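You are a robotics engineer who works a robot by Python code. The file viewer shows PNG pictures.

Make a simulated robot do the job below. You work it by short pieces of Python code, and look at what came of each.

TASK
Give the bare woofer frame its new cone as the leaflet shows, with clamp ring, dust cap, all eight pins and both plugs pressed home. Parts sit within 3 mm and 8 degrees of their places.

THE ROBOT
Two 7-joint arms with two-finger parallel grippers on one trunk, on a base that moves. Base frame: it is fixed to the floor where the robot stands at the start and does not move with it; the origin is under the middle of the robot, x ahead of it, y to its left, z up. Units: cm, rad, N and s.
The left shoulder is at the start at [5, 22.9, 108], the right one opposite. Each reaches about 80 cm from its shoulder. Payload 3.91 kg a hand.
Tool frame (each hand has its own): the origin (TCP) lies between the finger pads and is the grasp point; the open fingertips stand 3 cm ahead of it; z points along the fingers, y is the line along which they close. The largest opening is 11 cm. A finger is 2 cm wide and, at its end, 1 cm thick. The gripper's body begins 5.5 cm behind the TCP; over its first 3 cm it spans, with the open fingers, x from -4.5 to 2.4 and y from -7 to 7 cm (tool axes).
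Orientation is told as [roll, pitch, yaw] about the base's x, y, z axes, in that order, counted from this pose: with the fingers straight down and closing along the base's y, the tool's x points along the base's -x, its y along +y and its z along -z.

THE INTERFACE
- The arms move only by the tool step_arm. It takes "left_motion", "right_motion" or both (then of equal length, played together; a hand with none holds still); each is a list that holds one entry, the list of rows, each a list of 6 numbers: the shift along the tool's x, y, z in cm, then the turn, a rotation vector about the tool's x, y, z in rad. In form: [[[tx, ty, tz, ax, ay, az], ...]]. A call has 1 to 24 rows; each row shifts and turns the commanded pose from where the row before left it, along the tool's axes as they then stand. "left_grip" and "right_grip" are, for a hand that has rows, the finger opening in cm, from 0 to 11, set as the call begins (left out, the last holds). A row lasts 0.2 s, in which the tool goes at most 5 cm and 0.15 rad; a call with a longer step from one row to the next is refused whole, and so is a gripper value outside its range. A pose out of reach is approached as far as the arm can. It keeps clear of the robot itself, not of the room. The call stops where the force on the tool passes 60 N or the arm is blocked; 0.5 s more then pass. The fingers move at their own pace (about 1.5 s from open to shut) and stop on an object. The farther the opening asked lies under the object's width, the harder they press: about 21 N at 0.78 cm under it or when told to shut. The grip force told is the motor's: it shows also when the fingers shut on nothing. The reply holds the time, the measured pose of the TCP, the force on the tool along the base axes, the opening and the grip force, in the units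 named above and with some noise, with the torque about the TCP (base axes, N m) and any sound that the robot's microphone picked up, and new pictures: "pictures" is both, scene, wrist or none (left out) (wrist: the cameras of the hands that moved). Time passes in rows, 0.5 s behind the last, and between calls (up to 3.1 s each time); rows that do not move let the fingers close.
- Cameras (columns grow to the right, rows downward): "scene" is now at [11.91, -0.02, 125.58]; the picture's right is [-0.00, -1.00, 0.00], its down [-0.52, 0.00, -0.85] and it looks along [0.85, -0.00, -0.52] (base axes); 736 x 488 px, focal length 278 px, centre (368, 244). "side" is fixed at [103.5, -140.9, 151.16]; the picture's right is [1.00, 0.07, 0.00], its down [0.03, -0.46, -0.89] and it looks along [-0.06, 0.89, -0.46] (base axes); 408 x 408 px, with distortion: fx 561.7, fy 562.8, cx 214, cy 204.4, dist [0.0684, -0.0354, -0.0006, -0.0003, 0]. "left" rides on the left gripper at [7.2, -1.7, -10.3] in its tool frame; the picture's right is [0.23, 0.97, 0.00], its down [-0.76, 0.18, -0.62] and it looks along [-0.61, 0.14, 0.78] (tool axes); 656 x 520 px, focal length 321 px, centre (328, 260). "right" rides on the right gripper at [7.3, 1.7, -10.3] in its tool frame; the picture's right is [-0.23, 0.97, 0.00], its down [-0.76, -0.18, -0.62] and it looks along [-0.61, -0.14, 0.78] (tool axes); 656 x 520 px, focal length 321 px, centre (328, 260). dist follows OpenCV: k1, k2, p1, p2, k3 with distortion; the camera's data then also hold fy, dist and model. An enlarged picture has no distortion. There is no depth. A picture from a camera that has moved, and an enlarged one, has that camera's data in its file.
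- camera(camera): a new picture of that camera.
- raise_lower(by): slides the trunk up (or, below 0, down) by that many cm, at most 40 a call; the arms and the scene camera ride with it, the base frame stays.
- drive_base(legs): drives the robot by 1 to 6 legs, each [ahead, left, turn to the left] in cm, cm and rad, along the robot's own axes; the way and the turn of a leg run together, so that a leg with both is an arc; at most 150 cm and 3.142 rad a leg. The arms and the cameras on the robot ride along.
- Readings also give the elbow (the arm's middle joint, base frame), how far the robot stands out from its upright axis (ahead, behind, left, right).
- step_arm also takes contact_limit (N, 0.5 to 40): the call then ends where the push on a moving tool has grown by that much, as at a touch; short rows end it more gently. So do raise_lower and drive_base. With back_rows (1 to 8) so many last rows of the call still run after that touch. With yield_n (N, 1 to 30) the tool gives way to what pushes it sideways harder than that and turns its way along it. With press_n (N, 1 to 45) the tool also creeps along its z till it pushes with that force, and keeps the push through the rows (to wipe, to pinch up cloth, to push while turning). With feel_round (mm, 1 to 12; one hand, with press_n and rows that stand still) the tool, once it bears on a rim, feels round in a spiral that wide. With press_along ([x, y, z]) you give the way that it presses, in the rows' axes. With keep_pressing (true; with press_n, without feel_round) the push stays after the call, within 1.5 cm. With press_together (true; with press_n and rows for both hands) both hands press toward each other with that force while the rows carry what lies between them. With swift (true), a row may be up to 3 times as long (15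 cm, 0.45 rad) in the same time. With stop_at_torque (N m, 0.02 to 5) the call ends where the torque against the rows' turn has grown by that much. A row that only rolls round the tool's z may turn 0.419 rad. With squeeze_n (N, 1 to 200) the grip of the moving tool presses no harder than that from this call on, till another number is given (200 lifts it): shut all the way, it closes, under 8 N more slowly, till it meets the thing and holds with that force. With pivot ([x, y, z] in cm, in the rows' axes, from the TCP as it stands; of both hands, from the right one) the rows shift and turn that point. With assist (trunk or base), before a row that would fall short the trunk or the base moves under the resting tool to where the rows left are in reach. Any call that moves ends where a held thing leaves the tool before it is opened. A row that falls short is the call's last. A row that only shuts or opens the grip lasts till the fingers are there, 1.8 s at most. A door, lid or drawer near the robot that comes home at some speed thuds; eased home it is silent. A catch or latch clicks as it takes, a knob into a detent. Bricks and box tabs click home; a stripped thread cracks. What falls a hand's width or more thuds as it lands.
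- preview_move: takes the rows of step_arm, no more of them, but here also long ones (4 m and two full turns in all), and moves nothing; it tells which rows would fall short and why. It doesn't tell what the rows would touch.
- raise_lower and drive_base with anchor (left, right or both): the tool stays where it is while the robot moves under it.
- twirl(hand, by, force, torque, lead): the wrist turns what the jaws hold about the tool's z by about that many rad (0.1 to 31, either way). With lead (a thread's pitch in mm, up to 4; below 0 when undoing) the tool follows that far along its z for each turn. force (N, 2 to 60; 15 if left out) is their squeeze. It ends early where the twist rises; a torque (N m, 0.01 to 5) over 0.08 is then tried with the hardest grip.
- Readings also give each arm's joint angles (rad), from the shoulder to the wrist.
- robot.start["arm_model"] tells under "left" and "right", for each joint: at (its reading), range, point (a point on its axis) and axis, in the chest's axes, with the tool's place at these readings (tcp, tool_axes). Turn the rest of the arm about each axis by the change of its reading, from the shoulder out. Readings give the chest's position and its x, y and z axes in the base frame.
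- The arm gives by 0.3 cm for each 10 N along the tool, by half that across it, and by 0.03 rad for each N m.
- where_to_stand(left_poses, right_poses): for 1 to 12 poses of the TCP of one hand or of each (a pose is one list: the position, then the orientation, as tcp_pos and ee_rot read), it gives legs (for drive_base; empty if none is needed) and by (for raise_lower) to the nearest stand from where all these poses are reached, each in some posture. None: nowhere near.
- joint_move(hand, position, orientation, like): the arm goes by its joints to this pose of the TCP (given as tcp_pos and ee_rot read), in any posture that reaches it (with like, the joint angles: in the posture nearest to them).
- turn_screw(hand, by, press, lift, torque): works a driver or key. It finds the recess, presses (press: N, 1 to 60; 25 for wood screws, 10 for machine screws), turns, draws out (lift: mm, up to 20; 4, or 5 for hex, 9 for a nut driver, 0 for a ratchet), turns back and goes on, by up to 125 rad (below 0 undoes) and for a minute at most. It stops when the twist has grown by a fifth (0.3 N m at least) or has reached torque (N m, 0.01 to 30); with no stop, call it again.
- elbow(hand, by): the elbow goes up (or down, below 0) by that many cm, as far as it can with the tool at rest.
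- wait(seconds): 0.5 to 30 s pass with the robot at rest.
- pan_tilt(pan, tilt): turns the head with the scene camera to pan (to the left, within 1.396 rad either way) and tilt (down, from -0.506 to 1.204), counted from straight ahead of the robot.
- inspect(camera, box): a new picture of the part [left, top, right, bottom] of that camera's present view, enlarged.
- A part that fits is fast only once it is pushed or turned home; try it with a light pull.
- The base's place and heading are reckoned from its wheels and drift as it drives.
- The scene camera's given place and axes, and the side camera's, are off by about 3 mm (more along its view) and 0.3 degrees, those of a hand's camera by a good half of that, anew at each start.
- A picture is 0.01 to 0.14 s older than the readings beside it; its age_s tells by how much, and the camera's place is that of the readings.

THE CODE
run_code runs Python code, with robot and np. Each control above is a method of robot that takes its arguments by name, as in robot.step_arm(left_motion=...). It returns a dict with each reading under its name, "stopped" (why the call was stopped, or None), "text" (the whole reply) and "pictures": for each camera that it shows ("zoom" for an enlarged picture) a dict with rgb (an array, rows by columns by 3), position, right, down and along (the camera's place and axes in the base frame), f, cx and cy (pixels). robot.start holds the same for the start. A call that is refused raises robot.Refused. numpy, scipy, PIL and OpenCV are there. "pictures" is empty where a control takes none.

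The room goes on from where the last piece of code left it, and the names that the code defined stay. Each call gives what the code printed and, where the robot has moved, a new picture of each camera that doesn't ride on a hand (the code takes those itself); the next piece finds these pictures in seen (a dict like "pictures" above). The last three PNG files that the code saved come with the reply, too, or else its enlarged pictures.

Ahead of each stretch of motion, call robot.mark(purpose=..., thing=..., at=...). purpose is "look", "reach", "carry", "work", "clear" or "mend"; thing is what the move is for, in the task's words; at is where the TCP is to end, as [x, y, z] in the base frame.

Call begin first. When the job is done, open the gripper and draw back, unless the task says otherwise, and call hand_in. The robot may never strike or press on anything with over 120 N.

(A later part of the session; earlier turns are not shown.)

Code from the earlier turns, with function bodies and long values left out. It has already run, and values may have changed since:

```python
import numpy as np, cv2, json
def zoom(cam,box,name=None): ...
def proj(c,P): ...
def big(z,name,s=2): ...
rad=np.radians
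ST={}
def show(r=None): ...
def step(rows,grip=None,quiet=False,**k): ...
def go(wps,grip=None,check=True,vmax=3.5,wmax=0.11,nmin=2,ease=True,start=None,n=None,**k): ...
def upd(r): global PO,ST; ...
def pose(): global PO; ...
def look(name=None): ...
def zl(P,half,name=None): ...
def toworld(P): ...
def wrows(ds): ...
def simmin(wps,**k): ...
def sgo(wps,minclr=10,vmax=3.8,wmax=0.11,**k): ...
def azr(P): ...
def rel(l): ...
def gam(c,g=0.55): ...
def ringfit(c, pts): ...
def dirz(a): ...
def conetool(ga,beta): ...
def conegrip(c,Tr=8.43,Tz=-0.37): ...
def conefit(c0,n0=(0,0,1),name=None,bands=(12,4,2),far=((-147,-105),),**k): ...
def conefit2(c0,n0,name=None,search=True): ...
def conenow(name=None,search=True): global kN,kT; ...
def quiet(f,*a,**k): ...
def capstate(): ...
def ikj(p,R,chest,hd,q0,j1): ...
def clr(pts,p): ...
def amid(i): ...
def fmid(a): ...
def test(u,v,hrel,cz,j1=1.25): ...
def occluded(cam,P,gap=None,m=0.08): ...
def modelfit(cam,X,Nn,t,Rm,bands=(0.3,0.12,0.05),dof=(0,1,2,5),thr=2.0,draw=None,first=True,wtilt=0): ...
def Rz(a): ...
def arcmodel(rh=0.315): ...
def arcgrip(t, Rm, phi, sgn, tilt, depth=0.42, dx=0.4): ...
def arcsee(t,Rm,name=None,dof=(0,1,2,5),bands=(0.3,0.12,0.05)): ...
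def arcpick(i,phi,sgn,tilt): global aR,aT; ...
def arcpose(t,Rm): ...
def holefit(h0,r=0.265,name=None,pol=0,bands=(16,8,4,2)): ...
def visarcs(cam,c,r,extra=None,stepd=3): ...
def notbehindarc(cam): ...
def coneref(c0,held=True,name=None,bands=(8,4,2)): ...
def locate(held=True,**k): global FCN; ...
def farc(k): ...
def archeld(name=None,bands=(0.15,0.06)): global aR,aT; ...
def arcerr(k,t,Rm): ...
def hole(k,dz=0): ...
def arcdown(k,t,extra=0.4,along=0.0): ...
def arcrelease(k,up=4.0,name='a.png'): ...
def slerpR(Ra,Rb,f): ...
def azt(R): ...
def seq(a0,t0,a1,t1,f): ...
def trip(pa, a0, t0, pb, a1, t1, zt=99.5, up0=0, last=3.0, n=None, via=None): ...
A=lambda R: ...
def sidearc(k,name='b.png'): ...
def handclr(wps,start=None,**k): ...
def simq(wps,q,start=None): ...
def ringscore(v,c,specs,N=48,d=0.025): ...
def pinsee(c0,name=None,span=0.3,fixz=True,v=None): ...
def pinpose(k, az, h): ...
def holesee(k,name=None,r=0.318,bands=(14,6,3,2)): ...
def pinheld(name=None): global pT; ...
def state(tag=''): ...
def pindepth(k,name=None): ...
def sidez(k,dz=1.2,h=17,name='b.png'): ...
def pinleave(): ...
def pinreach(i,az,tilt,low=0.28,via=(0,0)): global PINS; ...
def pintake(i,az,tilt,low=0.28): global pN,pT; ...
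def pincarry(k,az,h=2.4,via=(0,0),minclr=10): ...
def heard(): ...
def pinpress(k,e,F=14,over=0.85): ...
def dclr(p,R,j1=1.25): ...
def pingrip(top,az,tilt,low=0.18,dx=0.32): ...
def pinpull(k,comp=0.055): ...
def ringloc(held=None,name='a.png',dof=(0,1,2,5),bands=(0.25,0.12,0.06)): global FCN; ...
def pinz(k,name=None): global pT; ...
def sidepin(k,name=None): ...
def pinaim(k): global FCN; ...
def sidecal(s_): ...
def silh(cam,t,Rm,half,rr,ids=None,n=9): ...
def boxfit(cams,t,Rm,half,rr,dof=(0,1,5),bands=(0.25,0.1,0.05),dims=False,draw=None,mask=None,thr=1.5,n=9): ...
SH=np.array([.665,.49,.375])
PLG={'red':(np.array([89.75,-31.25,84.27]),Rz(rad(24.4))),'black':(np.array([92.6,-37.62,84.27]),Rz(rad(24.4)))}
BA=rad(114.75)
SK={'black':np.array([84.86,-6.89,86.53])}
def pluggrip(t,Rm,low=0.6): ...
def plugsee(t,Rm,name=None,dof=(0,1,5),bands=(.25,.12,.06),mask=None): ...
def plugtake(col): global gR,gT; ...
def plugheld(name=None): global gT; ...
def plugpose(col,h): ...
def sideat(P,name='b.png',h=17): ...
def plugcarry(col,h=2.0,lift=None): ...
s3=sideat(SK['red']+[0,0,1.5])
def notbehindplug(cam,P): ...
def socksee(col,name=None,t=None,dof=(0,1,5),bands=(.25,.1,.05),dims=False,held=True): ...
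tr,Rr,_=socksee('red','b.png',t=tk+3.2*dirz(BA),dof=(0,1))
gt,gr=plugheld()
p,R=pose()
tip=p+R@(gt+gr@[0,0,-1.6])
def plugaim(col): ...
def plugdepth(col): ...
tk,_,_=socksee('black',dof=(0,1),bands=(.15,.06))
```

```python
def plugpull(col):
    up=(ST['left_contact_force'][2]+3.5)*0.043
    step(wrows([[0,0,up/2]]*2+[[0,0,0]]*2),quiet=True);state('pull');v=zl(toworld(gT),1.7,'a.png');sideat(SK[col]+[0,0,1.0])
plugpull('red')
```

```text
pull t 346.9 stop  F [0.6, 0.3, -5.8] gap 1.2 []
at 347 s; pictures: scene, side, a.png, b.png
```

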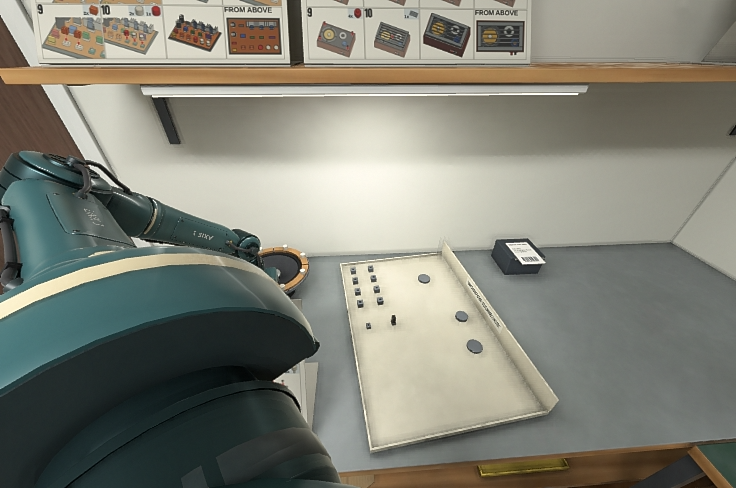

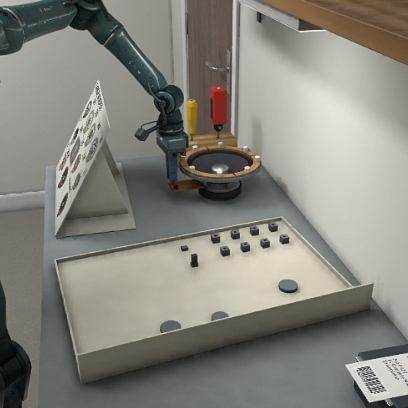

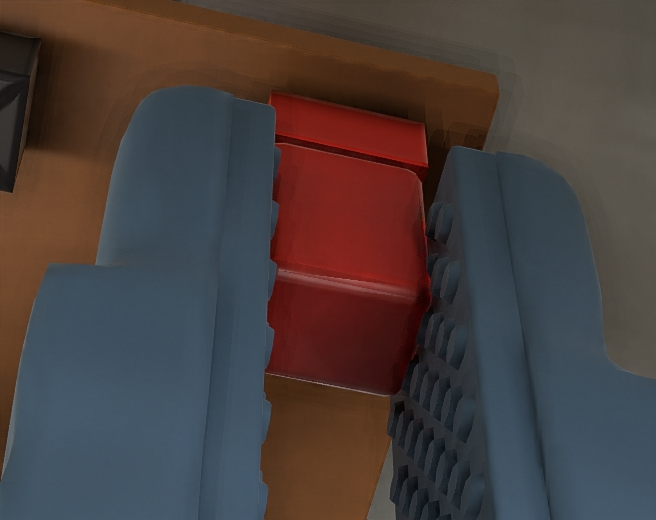

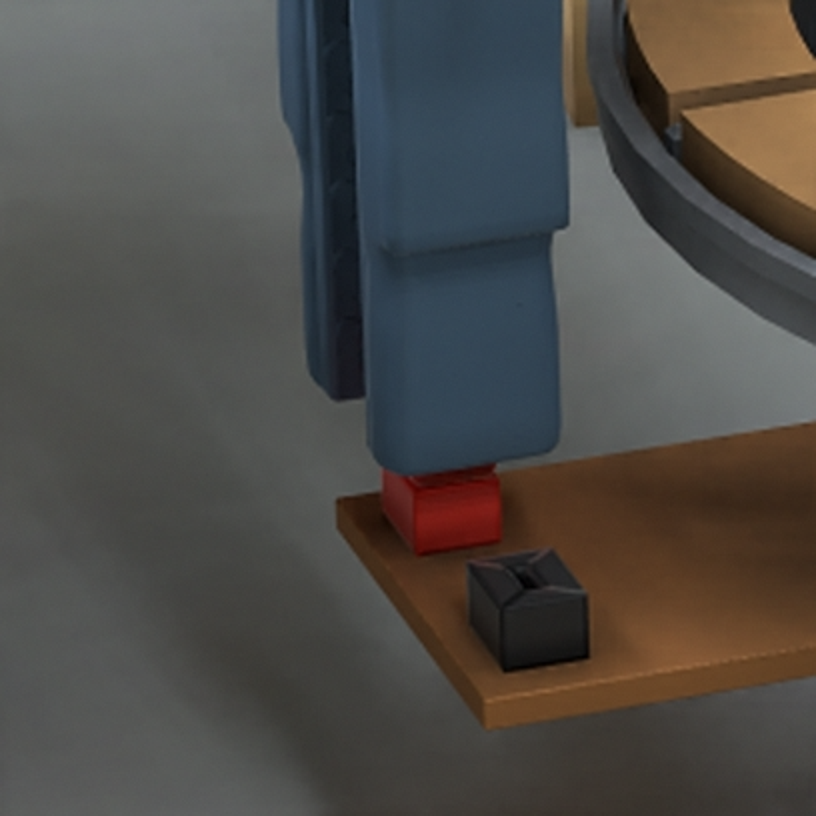

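```python
p0,R0=pose();out=-dirz(BA-rad(90))
robot.mark(purpose='clear',thing='red plug',at=list(p0+[0,0,7]))
step([[0]*6],grip=2.9,quiet=True)
go([(p0+[0,0,2],R0),(p0+.2*out+[0,0,7],R0)],vmax=2.5,quiet=True);state('clear')
s3=sideat(SK['red']+[0,0,1.0],'c.png')
p0,R0=pose();pg,Rg=pluggrip(*PLG['black']);a0,a1=A(R0),A(Rg);d=pg-p0
w1=[(np.r_[(p0+.2*d)[:2],98.3],seq(a0,0,a1,0,.2)),(np.r_[(p0+.58*d)[:2]+[.5,0],97.2],seq(a0,0,a1,0,.62)),(pg+[-.4,1.6,5.5],seq(a0,0,a1,0,.97)),(pg+[0,0,3],Rg)]
handclr(w1);simmin(w1);simmin(w1+[(pg,Rg)])
```

```text
clear t 349.3 stop  F [-1.0, 0.7, -0.1] gap 2.87 []
  hand clearance: leaflet 7.7, drivers 18.3, deepest u 86.3
  sim err 0.00 clr 10.2 dmax 49.3 rows 18 q [ 1.02  1.03 -1.38  1.4  -1.8   1.25 -0.16]
  sim err 0.00 clr 9.0 dmax 50.5 rows 19 q [ 0.98  0.99 -1.39  1.33 -1.81  1.19 -0.18]
at 349 s; pictures: scene, side, c.png
```

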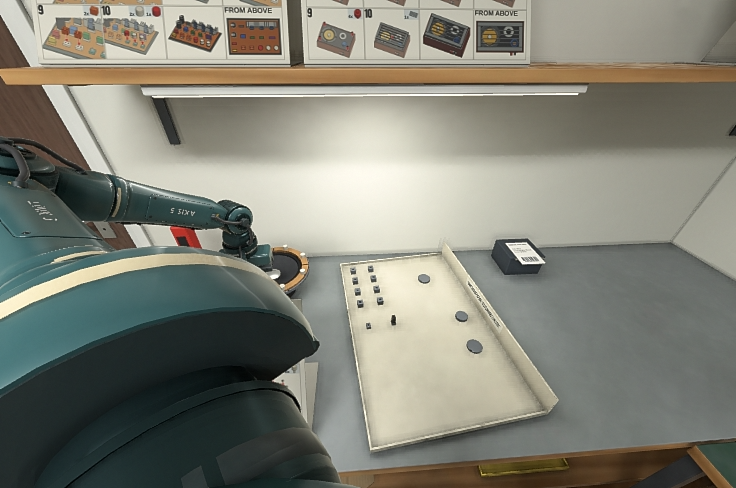

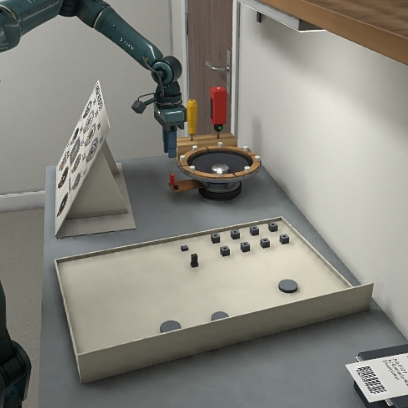

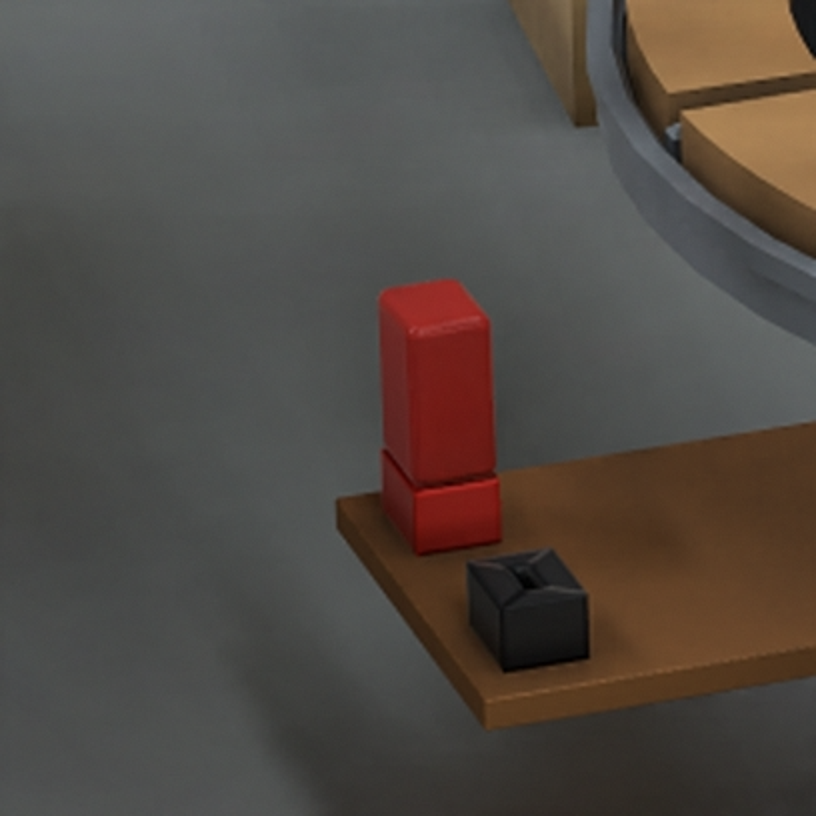

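```python
robot.mark(purpose='reach',thing='black plug',at=list(pg))
sgo(w1,vmax=3.8,wmax=.12,quiet=True);state('over plug');print(ST['left_joint angles'])
if simmin([(pg,Rg)])[1]<9.5:
    r=upd(robot.elbow(hand='left',by=3));show(r)
PLG['black']=plugsee(*PLG['black'],name='c.png')
gt,gr=plugtake('black')
```

```text
sim err 0.00 clr 10.2 dmax 49.3 rows 17 q [ 1.02  1.03 -1.38  1.4  -1.8   1.25 -0.16]
over plug t 353.3 stop  F [0.5, 0.3, -0.1] gap 2.87 []
[1.009, 1.023, -1.361, 1.384, -1.805, 1.255, -0.159]
  sim err 0.00 clr 8.9 dmax 50.5 rows 2 q [ 0.97  0.99 -1.37  1.33 -1.82  1.19 -0.17]
t 354.4 stop None tcp [92.52, -37.77, 89.83] [0.003, -0.004, 1.993] F [0.5, 0.3, 0.0] gap 2.87 0.0 
   q [1.262, 1.03, -1.73, 1.393, -1.658, 1.131, -0.134] elb [ 67.98 -38.07 121.79] chest [30.89, -43.01, 127.58]
   >> ['stops so far: 1']
  box [ 92.638 -37.667  84.27 ] az 24.4 up [0. 0. 1.] size [1.28 0.98 2.  ] n [53] med 0.0056
  box [ 92.639 -37.67   84.27 ] az 24.5 up [0. 0. 1.] size [1.28 0.98 2.  ] n [53] med 0.005
  sim err 0.00 clr 11.9 dmax 50.5 rows 2 q [ 1.21  0.99 -1.74  1.33 -1.66  1.06 -0.15]
  box [ 92.617 -37.694  84.27 ] az 24.4 up [0. 0. 1.] size [1.28 0.98 2.  ] n [53] med 0.005
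  box [ 92.59  -37.66   84.186] az 24.4 up [0. 0. 1.] size [1.28 0.98 2.  ] n [53] med 0.0053
  before grip in tool [0.128 0.009 2.525] [0.085 0.02  2.609]
grip t 356.1 stop  F [-0.2, 0.6, -0.1] gap 1.21 []
  box [ 0.093 -0.025  2.562] az -90.0 up [ 0.008  0.    -1.   ] size [1.28 0.98 2.  ] n [27] med 0.0017
  plug in tool [ 0.093 -0.025  2.562] lean about the closing line, deg 0.5
at 356 s; pictures: scene, side, c.png, b.png, a.png
```

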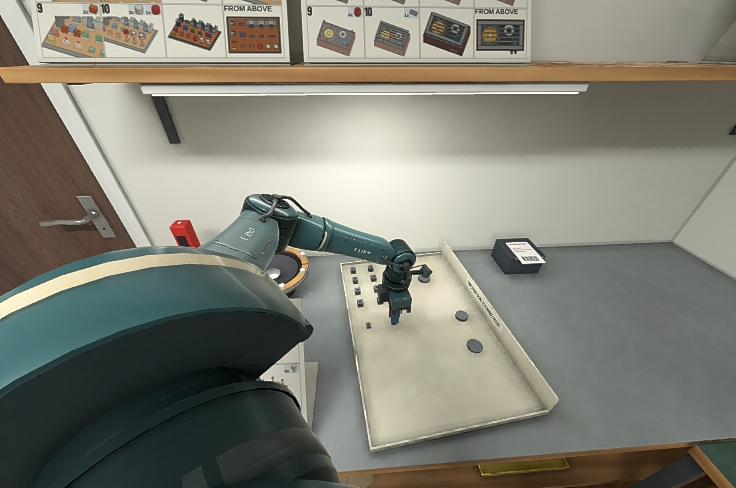

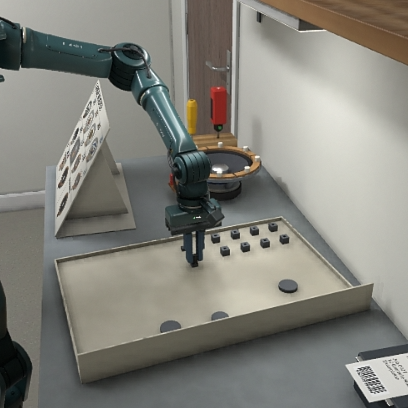

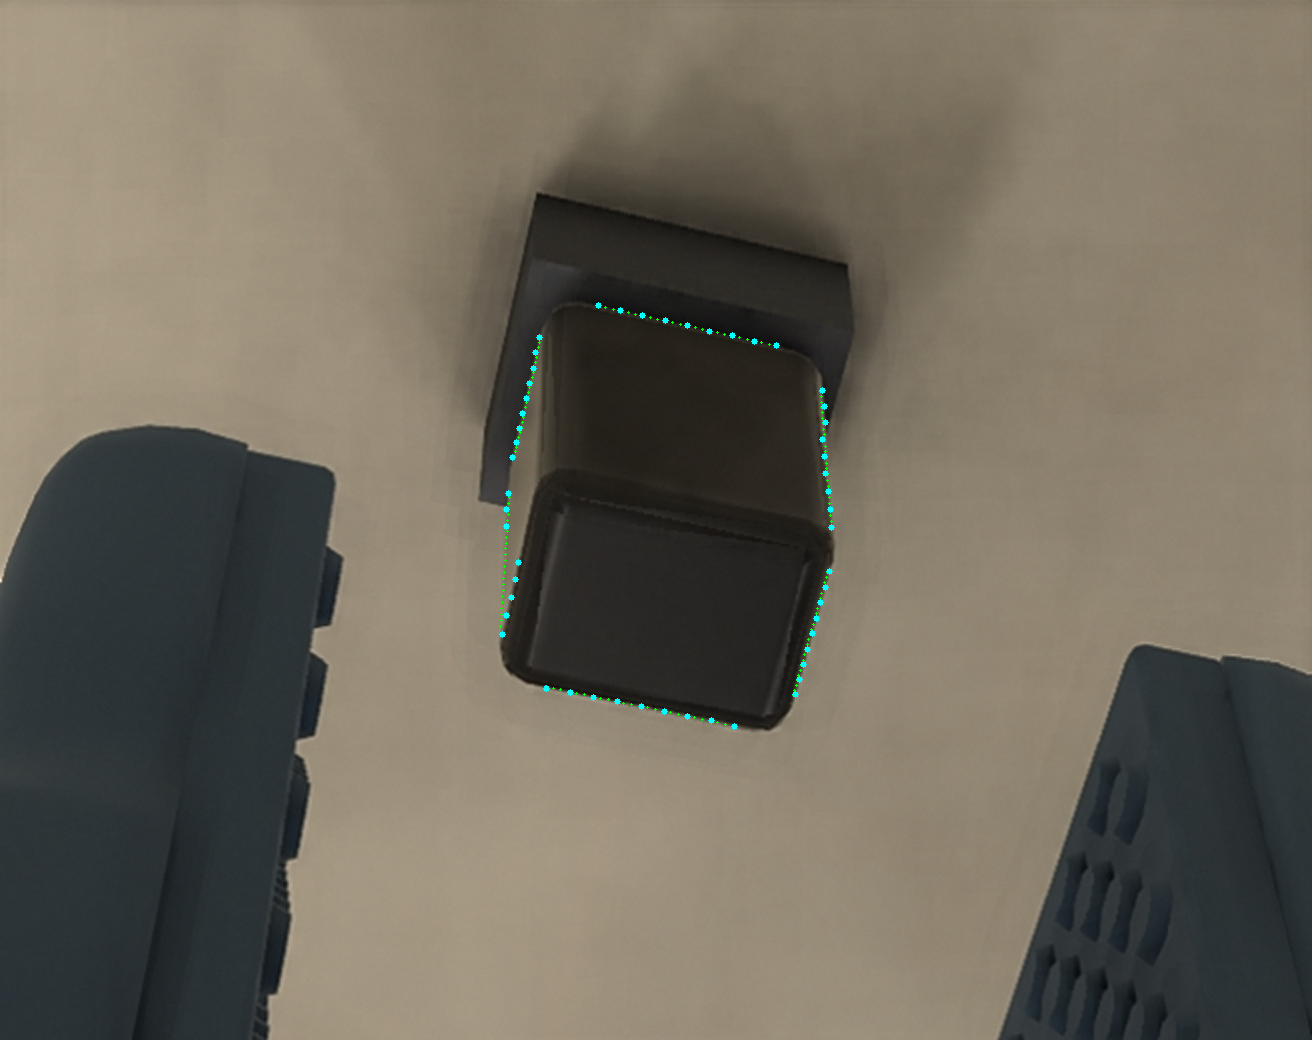

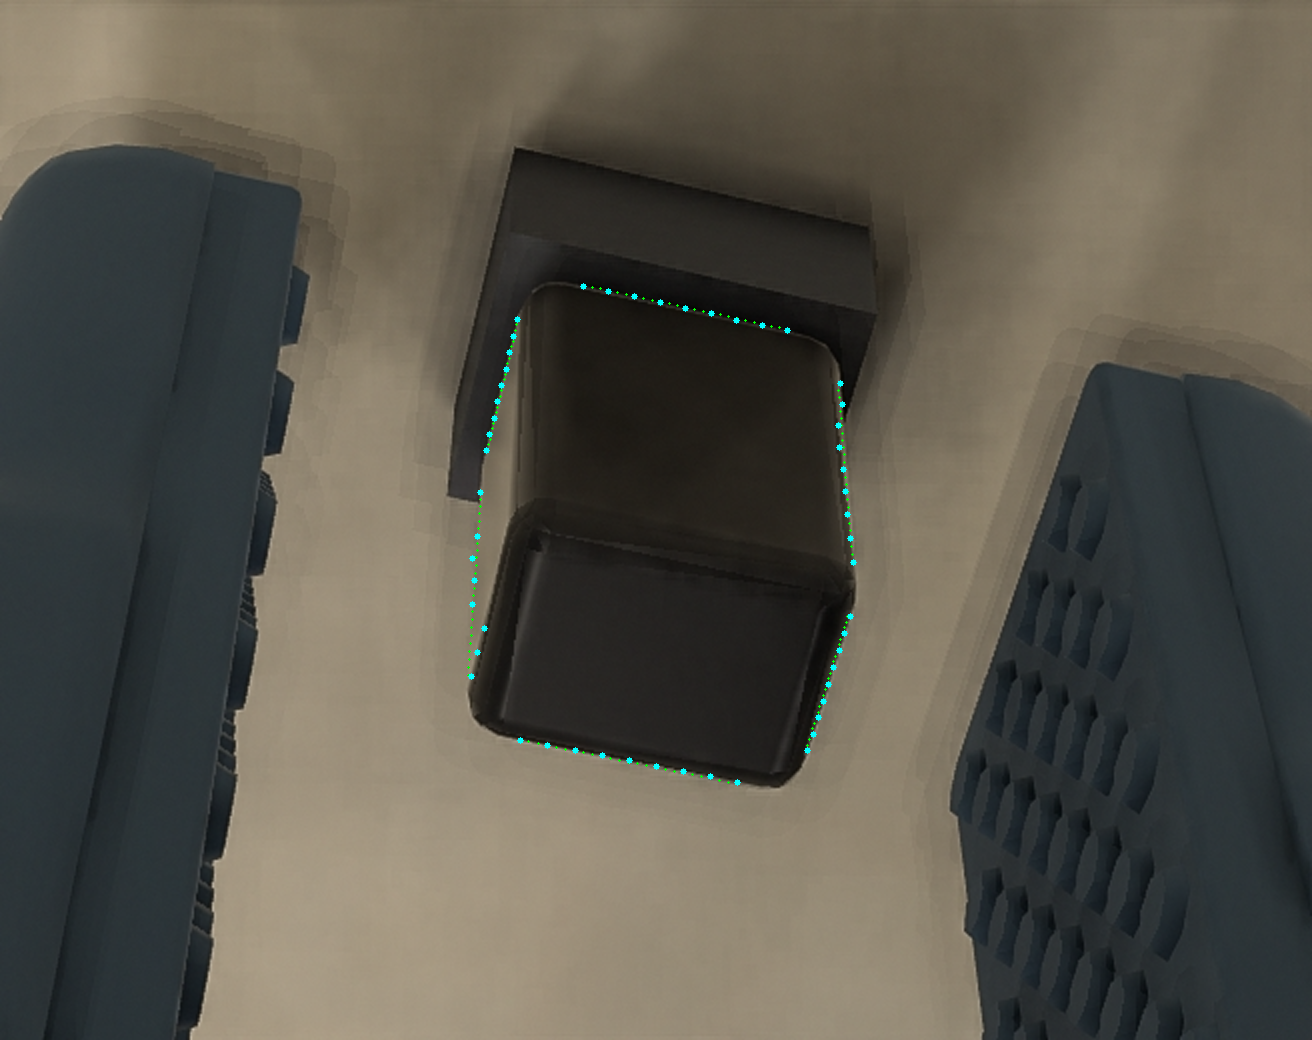

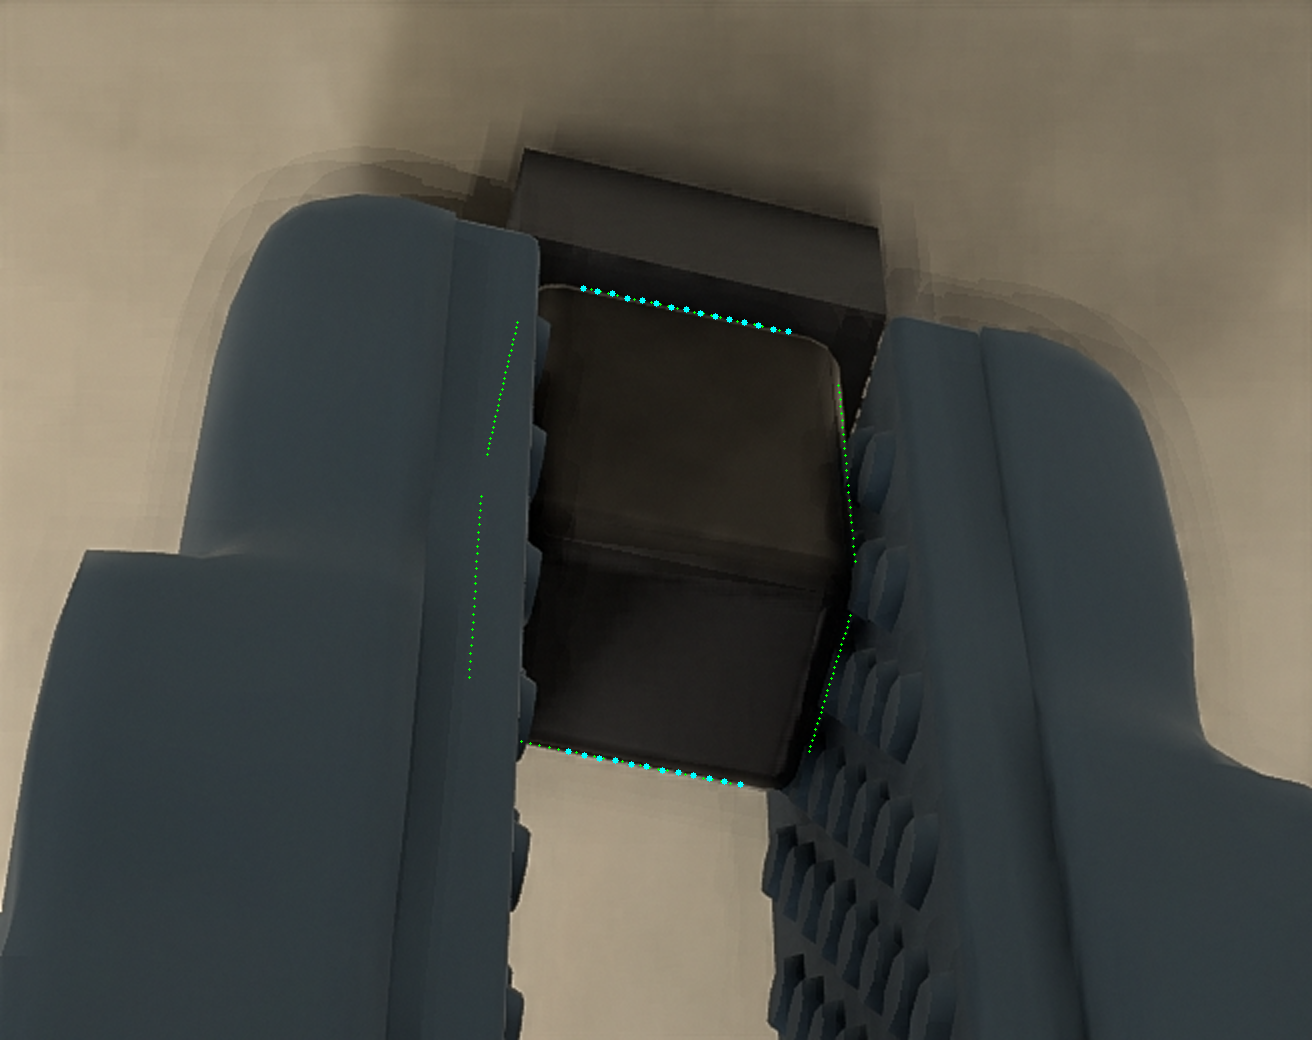

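```python
gT=gt.copy();SK['black']=np.array([84.89,-6.98,86.53])
robot.mark(purpose='carry',thing='black plug',at=list(plugpose('black',0)[0]))
plugcarry('black',lift=[[0,0,.4],[0,0,1.0],[0,0,1.6]])
e=plugaim('black');look('l.png');print(np.degrees(A(pose()[1])))
```

```text
hand clearance: leaflet 8.6, drivers 20.2, deepest u 86.6
  sim err 0.00 clr 12.3 dmax 49.9 rows 20 q [ 1.3   1.81 -1.91  1.62 -1.53  0.97 -2.31]
over socket t 360.9 stop  F [0.3, 0.8, -0.1] gap 1.21 []
  box [ 0.092 -0.025  2.562] az -90.0 up [ 0.009  0.    -1.   ] size [1.28 0.98 2.  ] n [27] med 0.0015
  plug in tool [ 0.092 -0.025  2.562] lean about the closing line, deg 0.5
  box [84.845 -7.028 86.53 ] az 114.8 up [0. 0. 1.] size [1.33 0.98 0.75] n [48] med 0.0028
  error [-0.128  0.03   1.916] side px: tip [[406. 352.]] slot [[421. 472.]]
-155.1026093116068
at 361 s; pictures: scene, side, a.png, b.png, l.png
```

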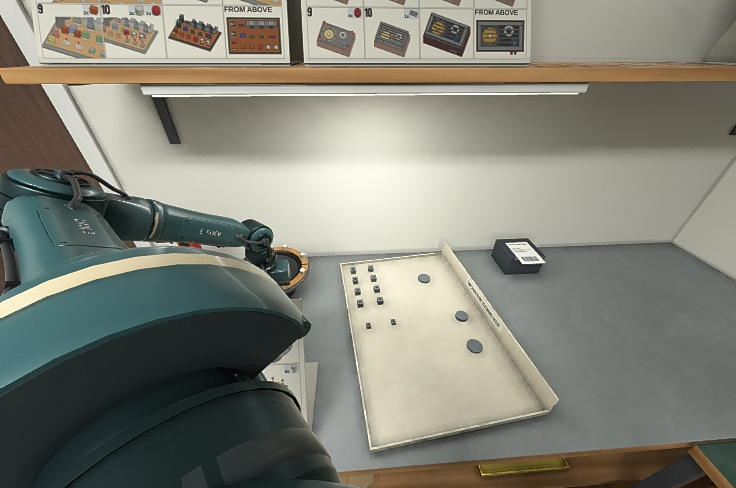

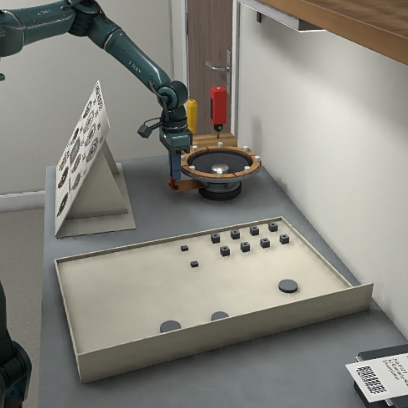

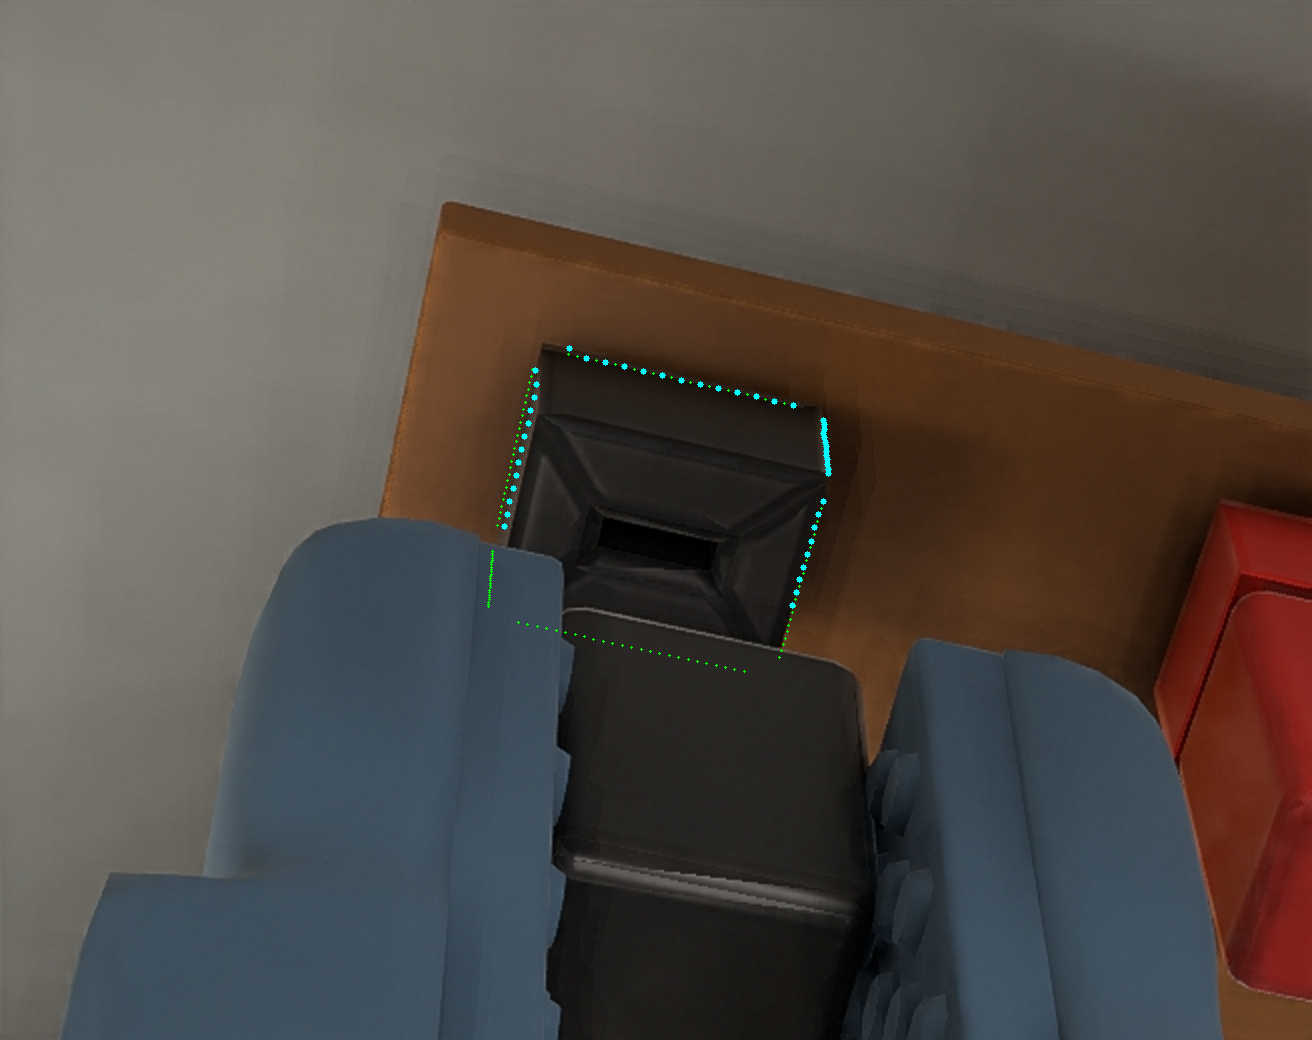

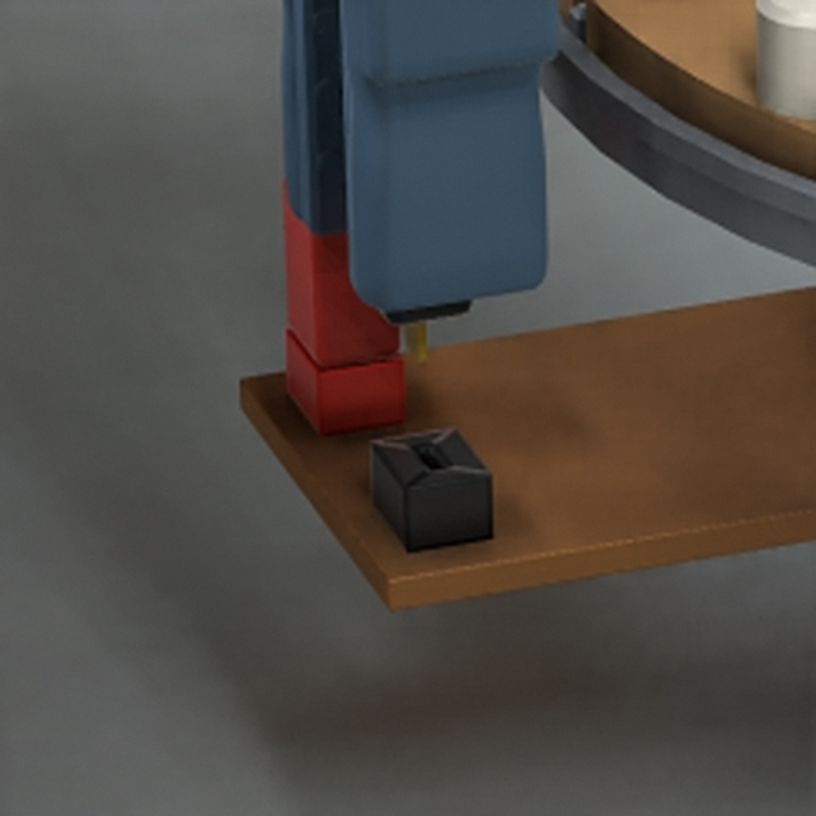

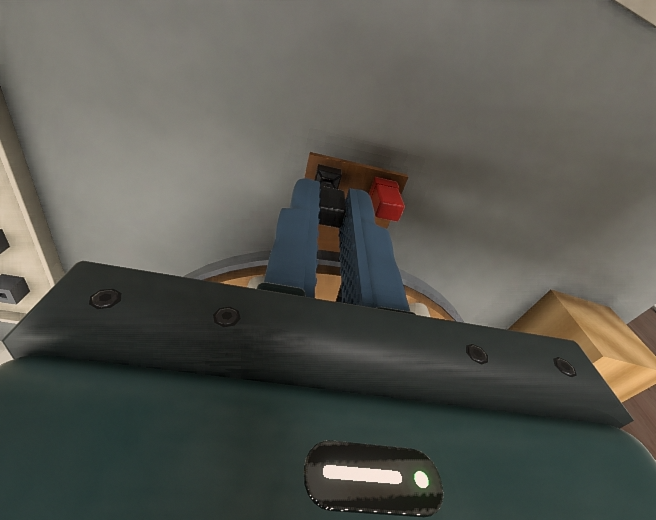

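```python
robot.mark(purpose='work',thing='black plug',at=list(pose()[0]-e))
step(wrows([[.08,-.015,-.35],[.05,-.01,-.35],[0,0,-.27]]),contact_limit=4,quiet=True);state('entry')
if not ST['stopped']:
    e=plugaim('black')
    if np.linalg.norm(e[:2])<0.12:
        step(wrows([[-e[0],-e[1],-.16]]+[[0,0,-.16]]*9),contact_limit=10,quiet=True);state('press')
        if heard(): plugpull('black')
        else: plugdepth('black')
```

```text
entry t 361.8 stop  F [-0.4, 0.7, 0.0] gap 1.21 []
  box [ 0.093 -0.025  2.562] az -90.0 up [ 0.009  0.    -1.   ] size [1.28 0.98 2.  ] n [27] med 0.001
  plug in tool [ 0.093 -0.025  2.562] lean about the closing line, deg 0.5
  box [84.854 -6.942 86.53 ] az 114.8 up [0. 0. 1.] size [1.33 0.98 0.75] n [40] med 0.0019
  error [ 0.065 -0.04   1.034] side px: tip [[427. 449.]] slot [[423. 493.]]
press t 364.0 stop stopped in row 8 (left F [-1.4, -1.3, -3.3] gap 1.21 ['heard: snap']
pull t 364.9 stop  F [-1.0, -0.5, -4.2] gap 1.21 []
at 365 s; pictures: scene, side, a.png, b.png
```

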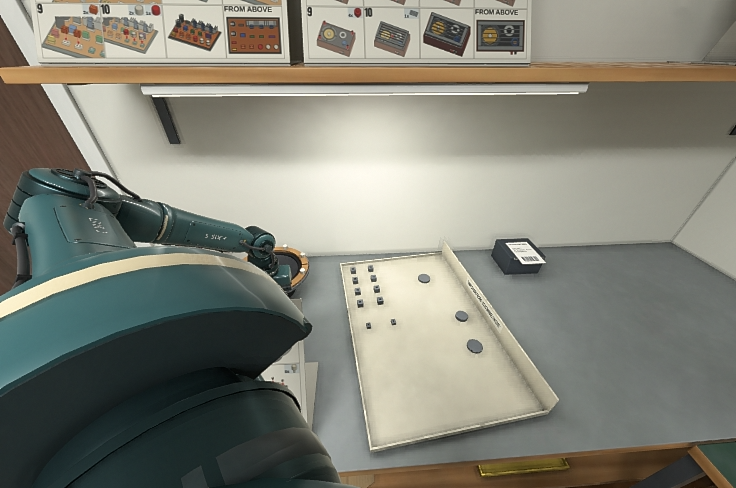

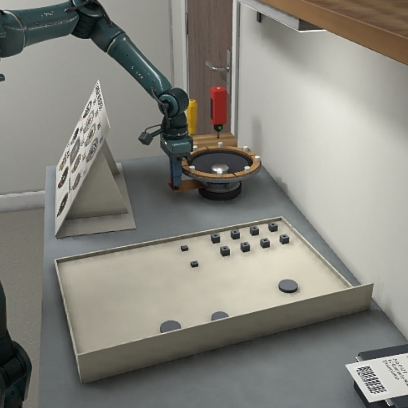

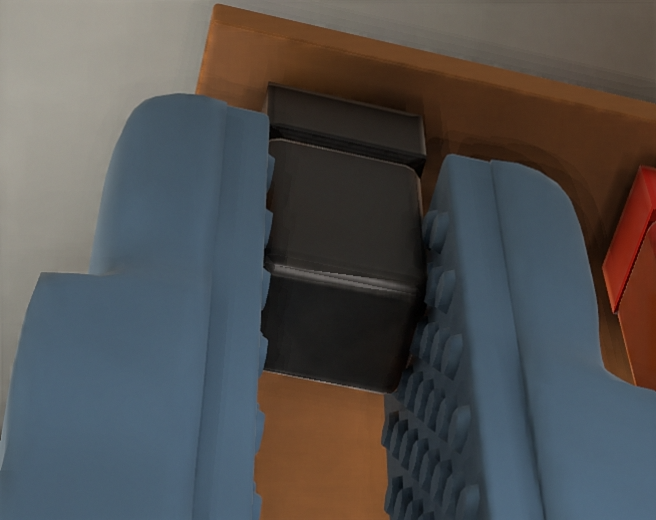

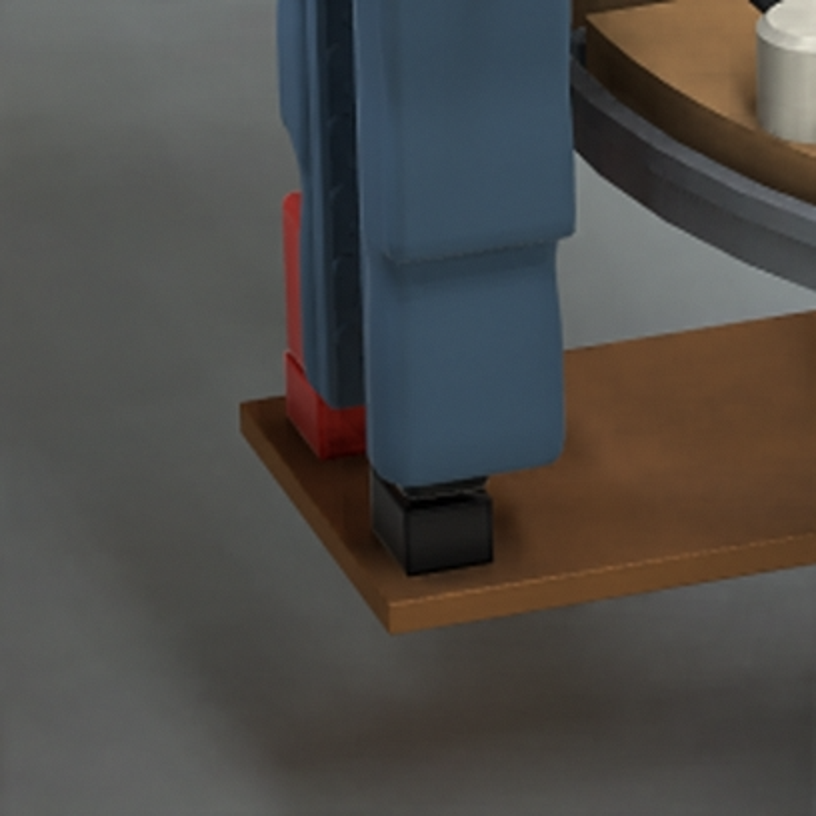

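```python
step(wrows([[0,0,-.15]]*6),contact_limit=16,quiet=True);state('press')
plugpull('black')
```

```text
press t 367.1 stop stopped in row 6 (left F [-3.2, -0.8, 3.6] gap 1.21 []
pull t 367.9 stop  F [-0.9, -0.4, -5.3] gap 1.21 []
at 368 s; pictures: scene, side, a.png, b.png
```

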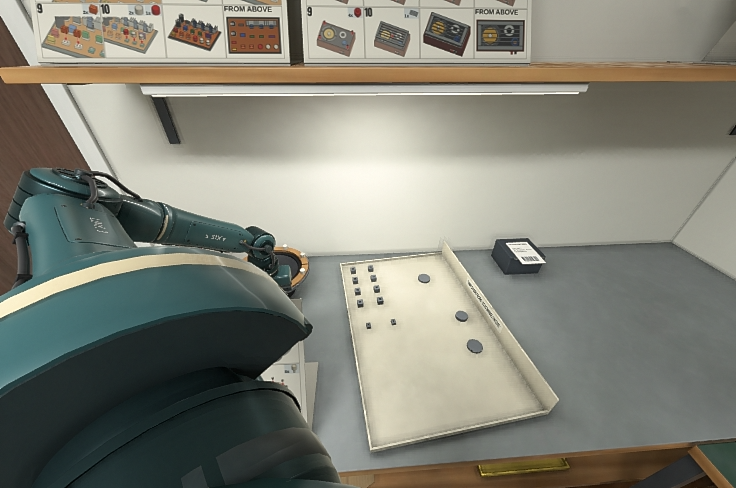

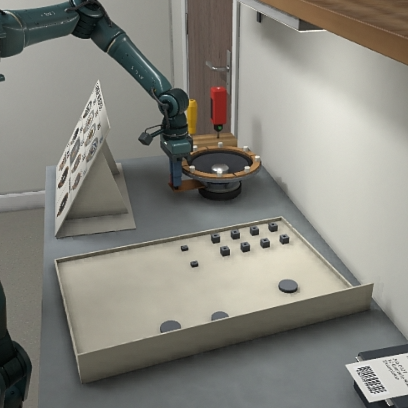

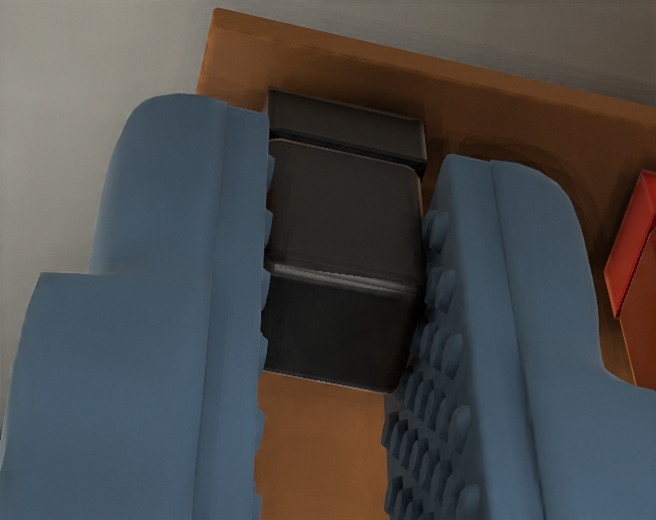

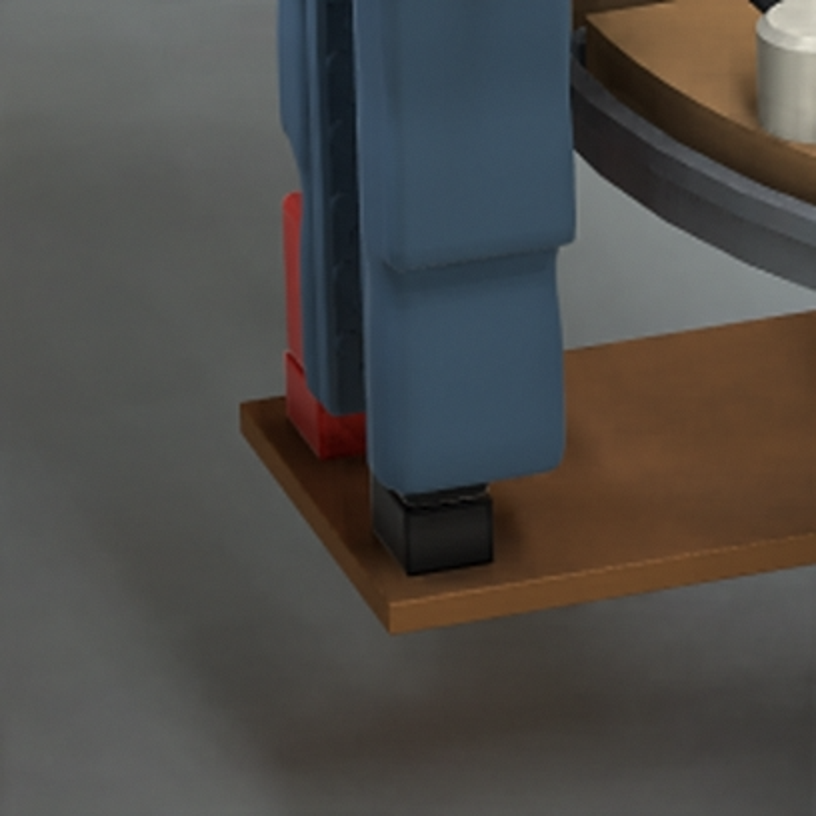

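```python
p0,R0=pose();out=-dirz(BA-rad(90))
robot.mark(purpose='clear',thing='black plug',at=list(p0+[0,0,10]))
step([[0]*6],grip=2.1,quiet=True)
w=[(p0+[0,0,2.2],R0),(p0+.2*out+[0,0,6],R0),(p0+[1.0,0,11],R0)];print(handclr(w))
sgo(w,vmax=2.6,quiet=True);state('clear')
s3=sideat((SK['red']+SK['black'])/2+[0,0,1.0],'a.png');s=zoom('side',[165,125,270,230]);big(s,'b.png');look('l.png')
```

```text
hand clearance: leaflet 8.7, drivers 20.1, deepest u 85.3
8.733533084954455
  sim err 0.00 clr 13.0 dmax 45.4 rows 6 q [ 1.3   1.91 -1.62  1.69 -1.51  1.26 -2.32]
clear t 370.5 stop  F [-0.1, 0.2, -0.1] gap 2.12 []
at 371 s; pictures: scene, side, a.png, b.png, l.png
```

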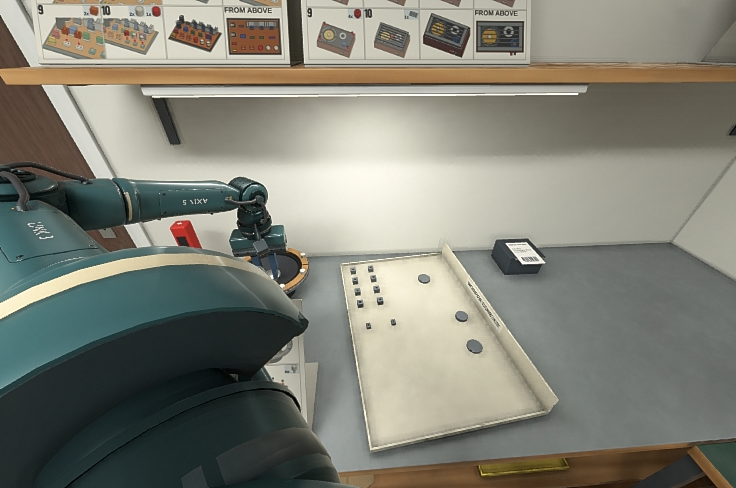

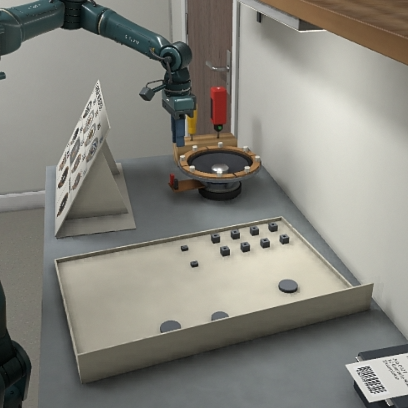

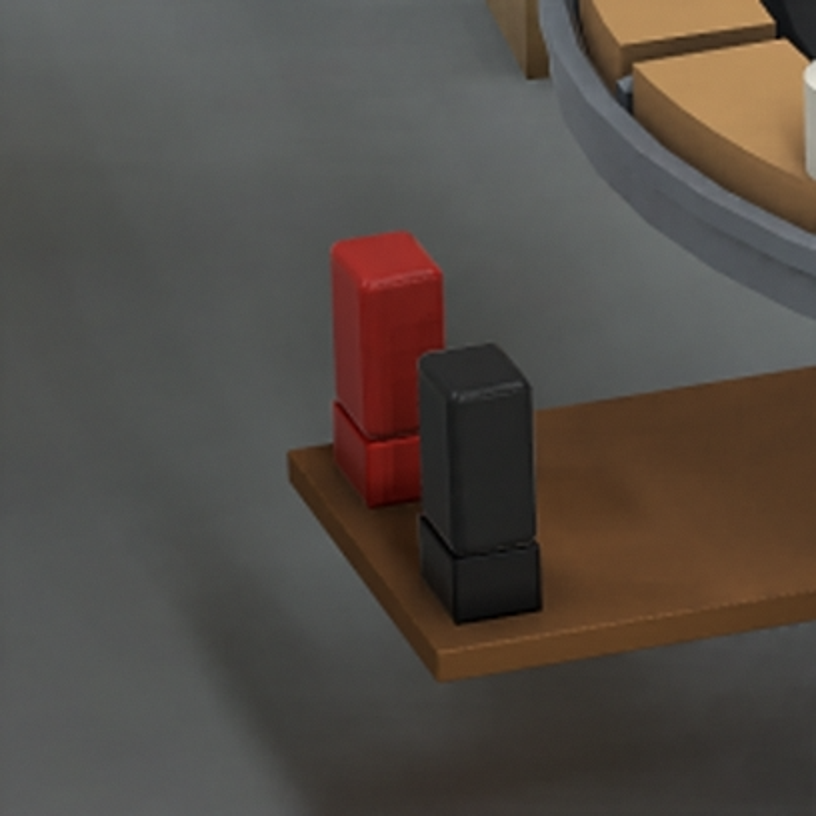

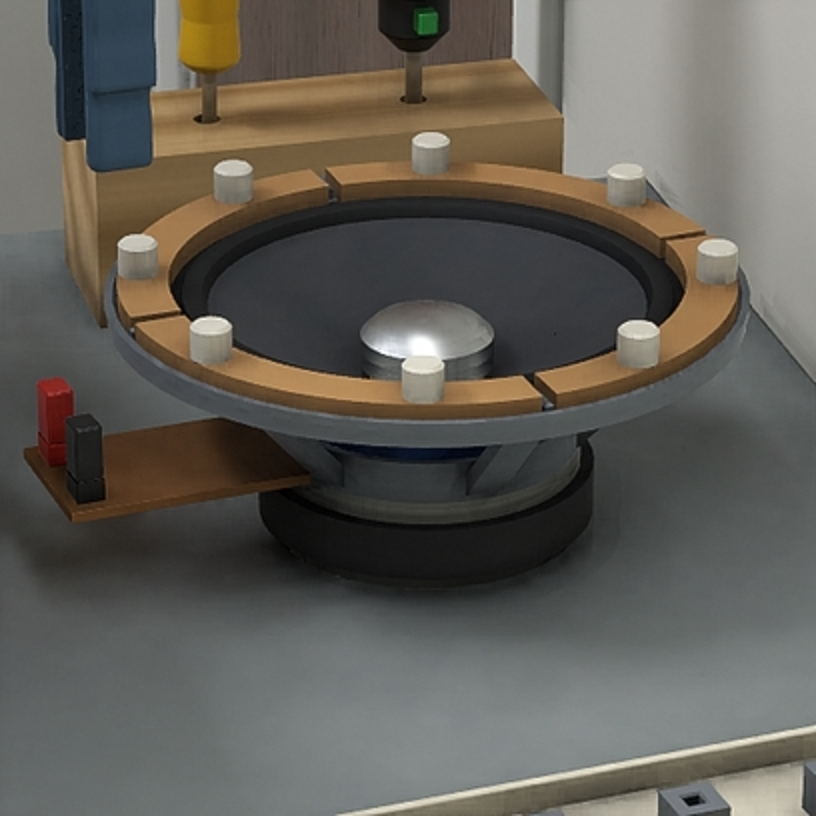

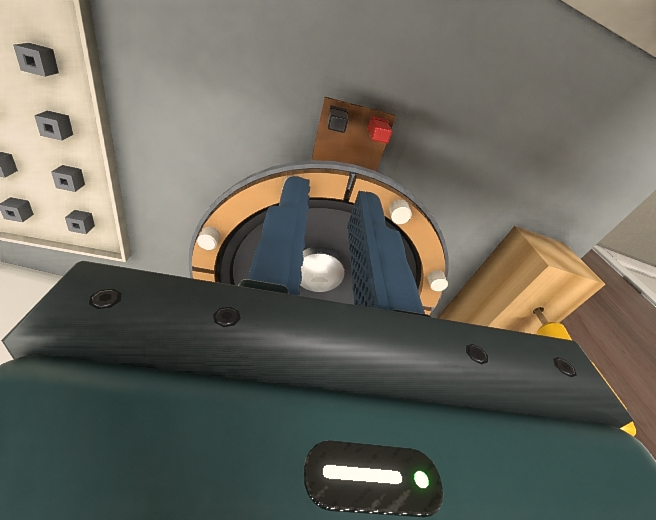

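```python
FCN=np.array([96.24,0.03,90.85])
v=zl(FCN+[0,0,-1.5],3.5,'a.png')
s=dict(zoom('side',[199,158,241,200]));big(s,'b.png')
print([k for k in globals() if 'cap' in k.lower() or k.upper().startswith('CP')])
for k in range(8): sidepin(k)
```

```text
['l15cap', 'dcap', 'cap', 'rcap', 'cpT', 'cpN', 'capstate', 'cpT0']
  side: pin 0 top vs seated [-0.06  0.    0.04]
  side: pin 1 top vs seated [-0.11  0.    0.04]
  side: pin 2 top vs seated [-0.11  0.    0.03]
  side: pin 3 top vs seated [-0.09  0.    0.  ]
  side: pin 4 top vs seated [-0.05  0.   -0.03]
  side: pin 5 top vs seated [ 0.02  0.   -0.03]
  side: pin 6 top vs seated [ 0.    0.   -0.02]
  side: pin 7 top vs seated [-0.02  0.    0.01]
at 371 s; pictures: a.png, b.png
```

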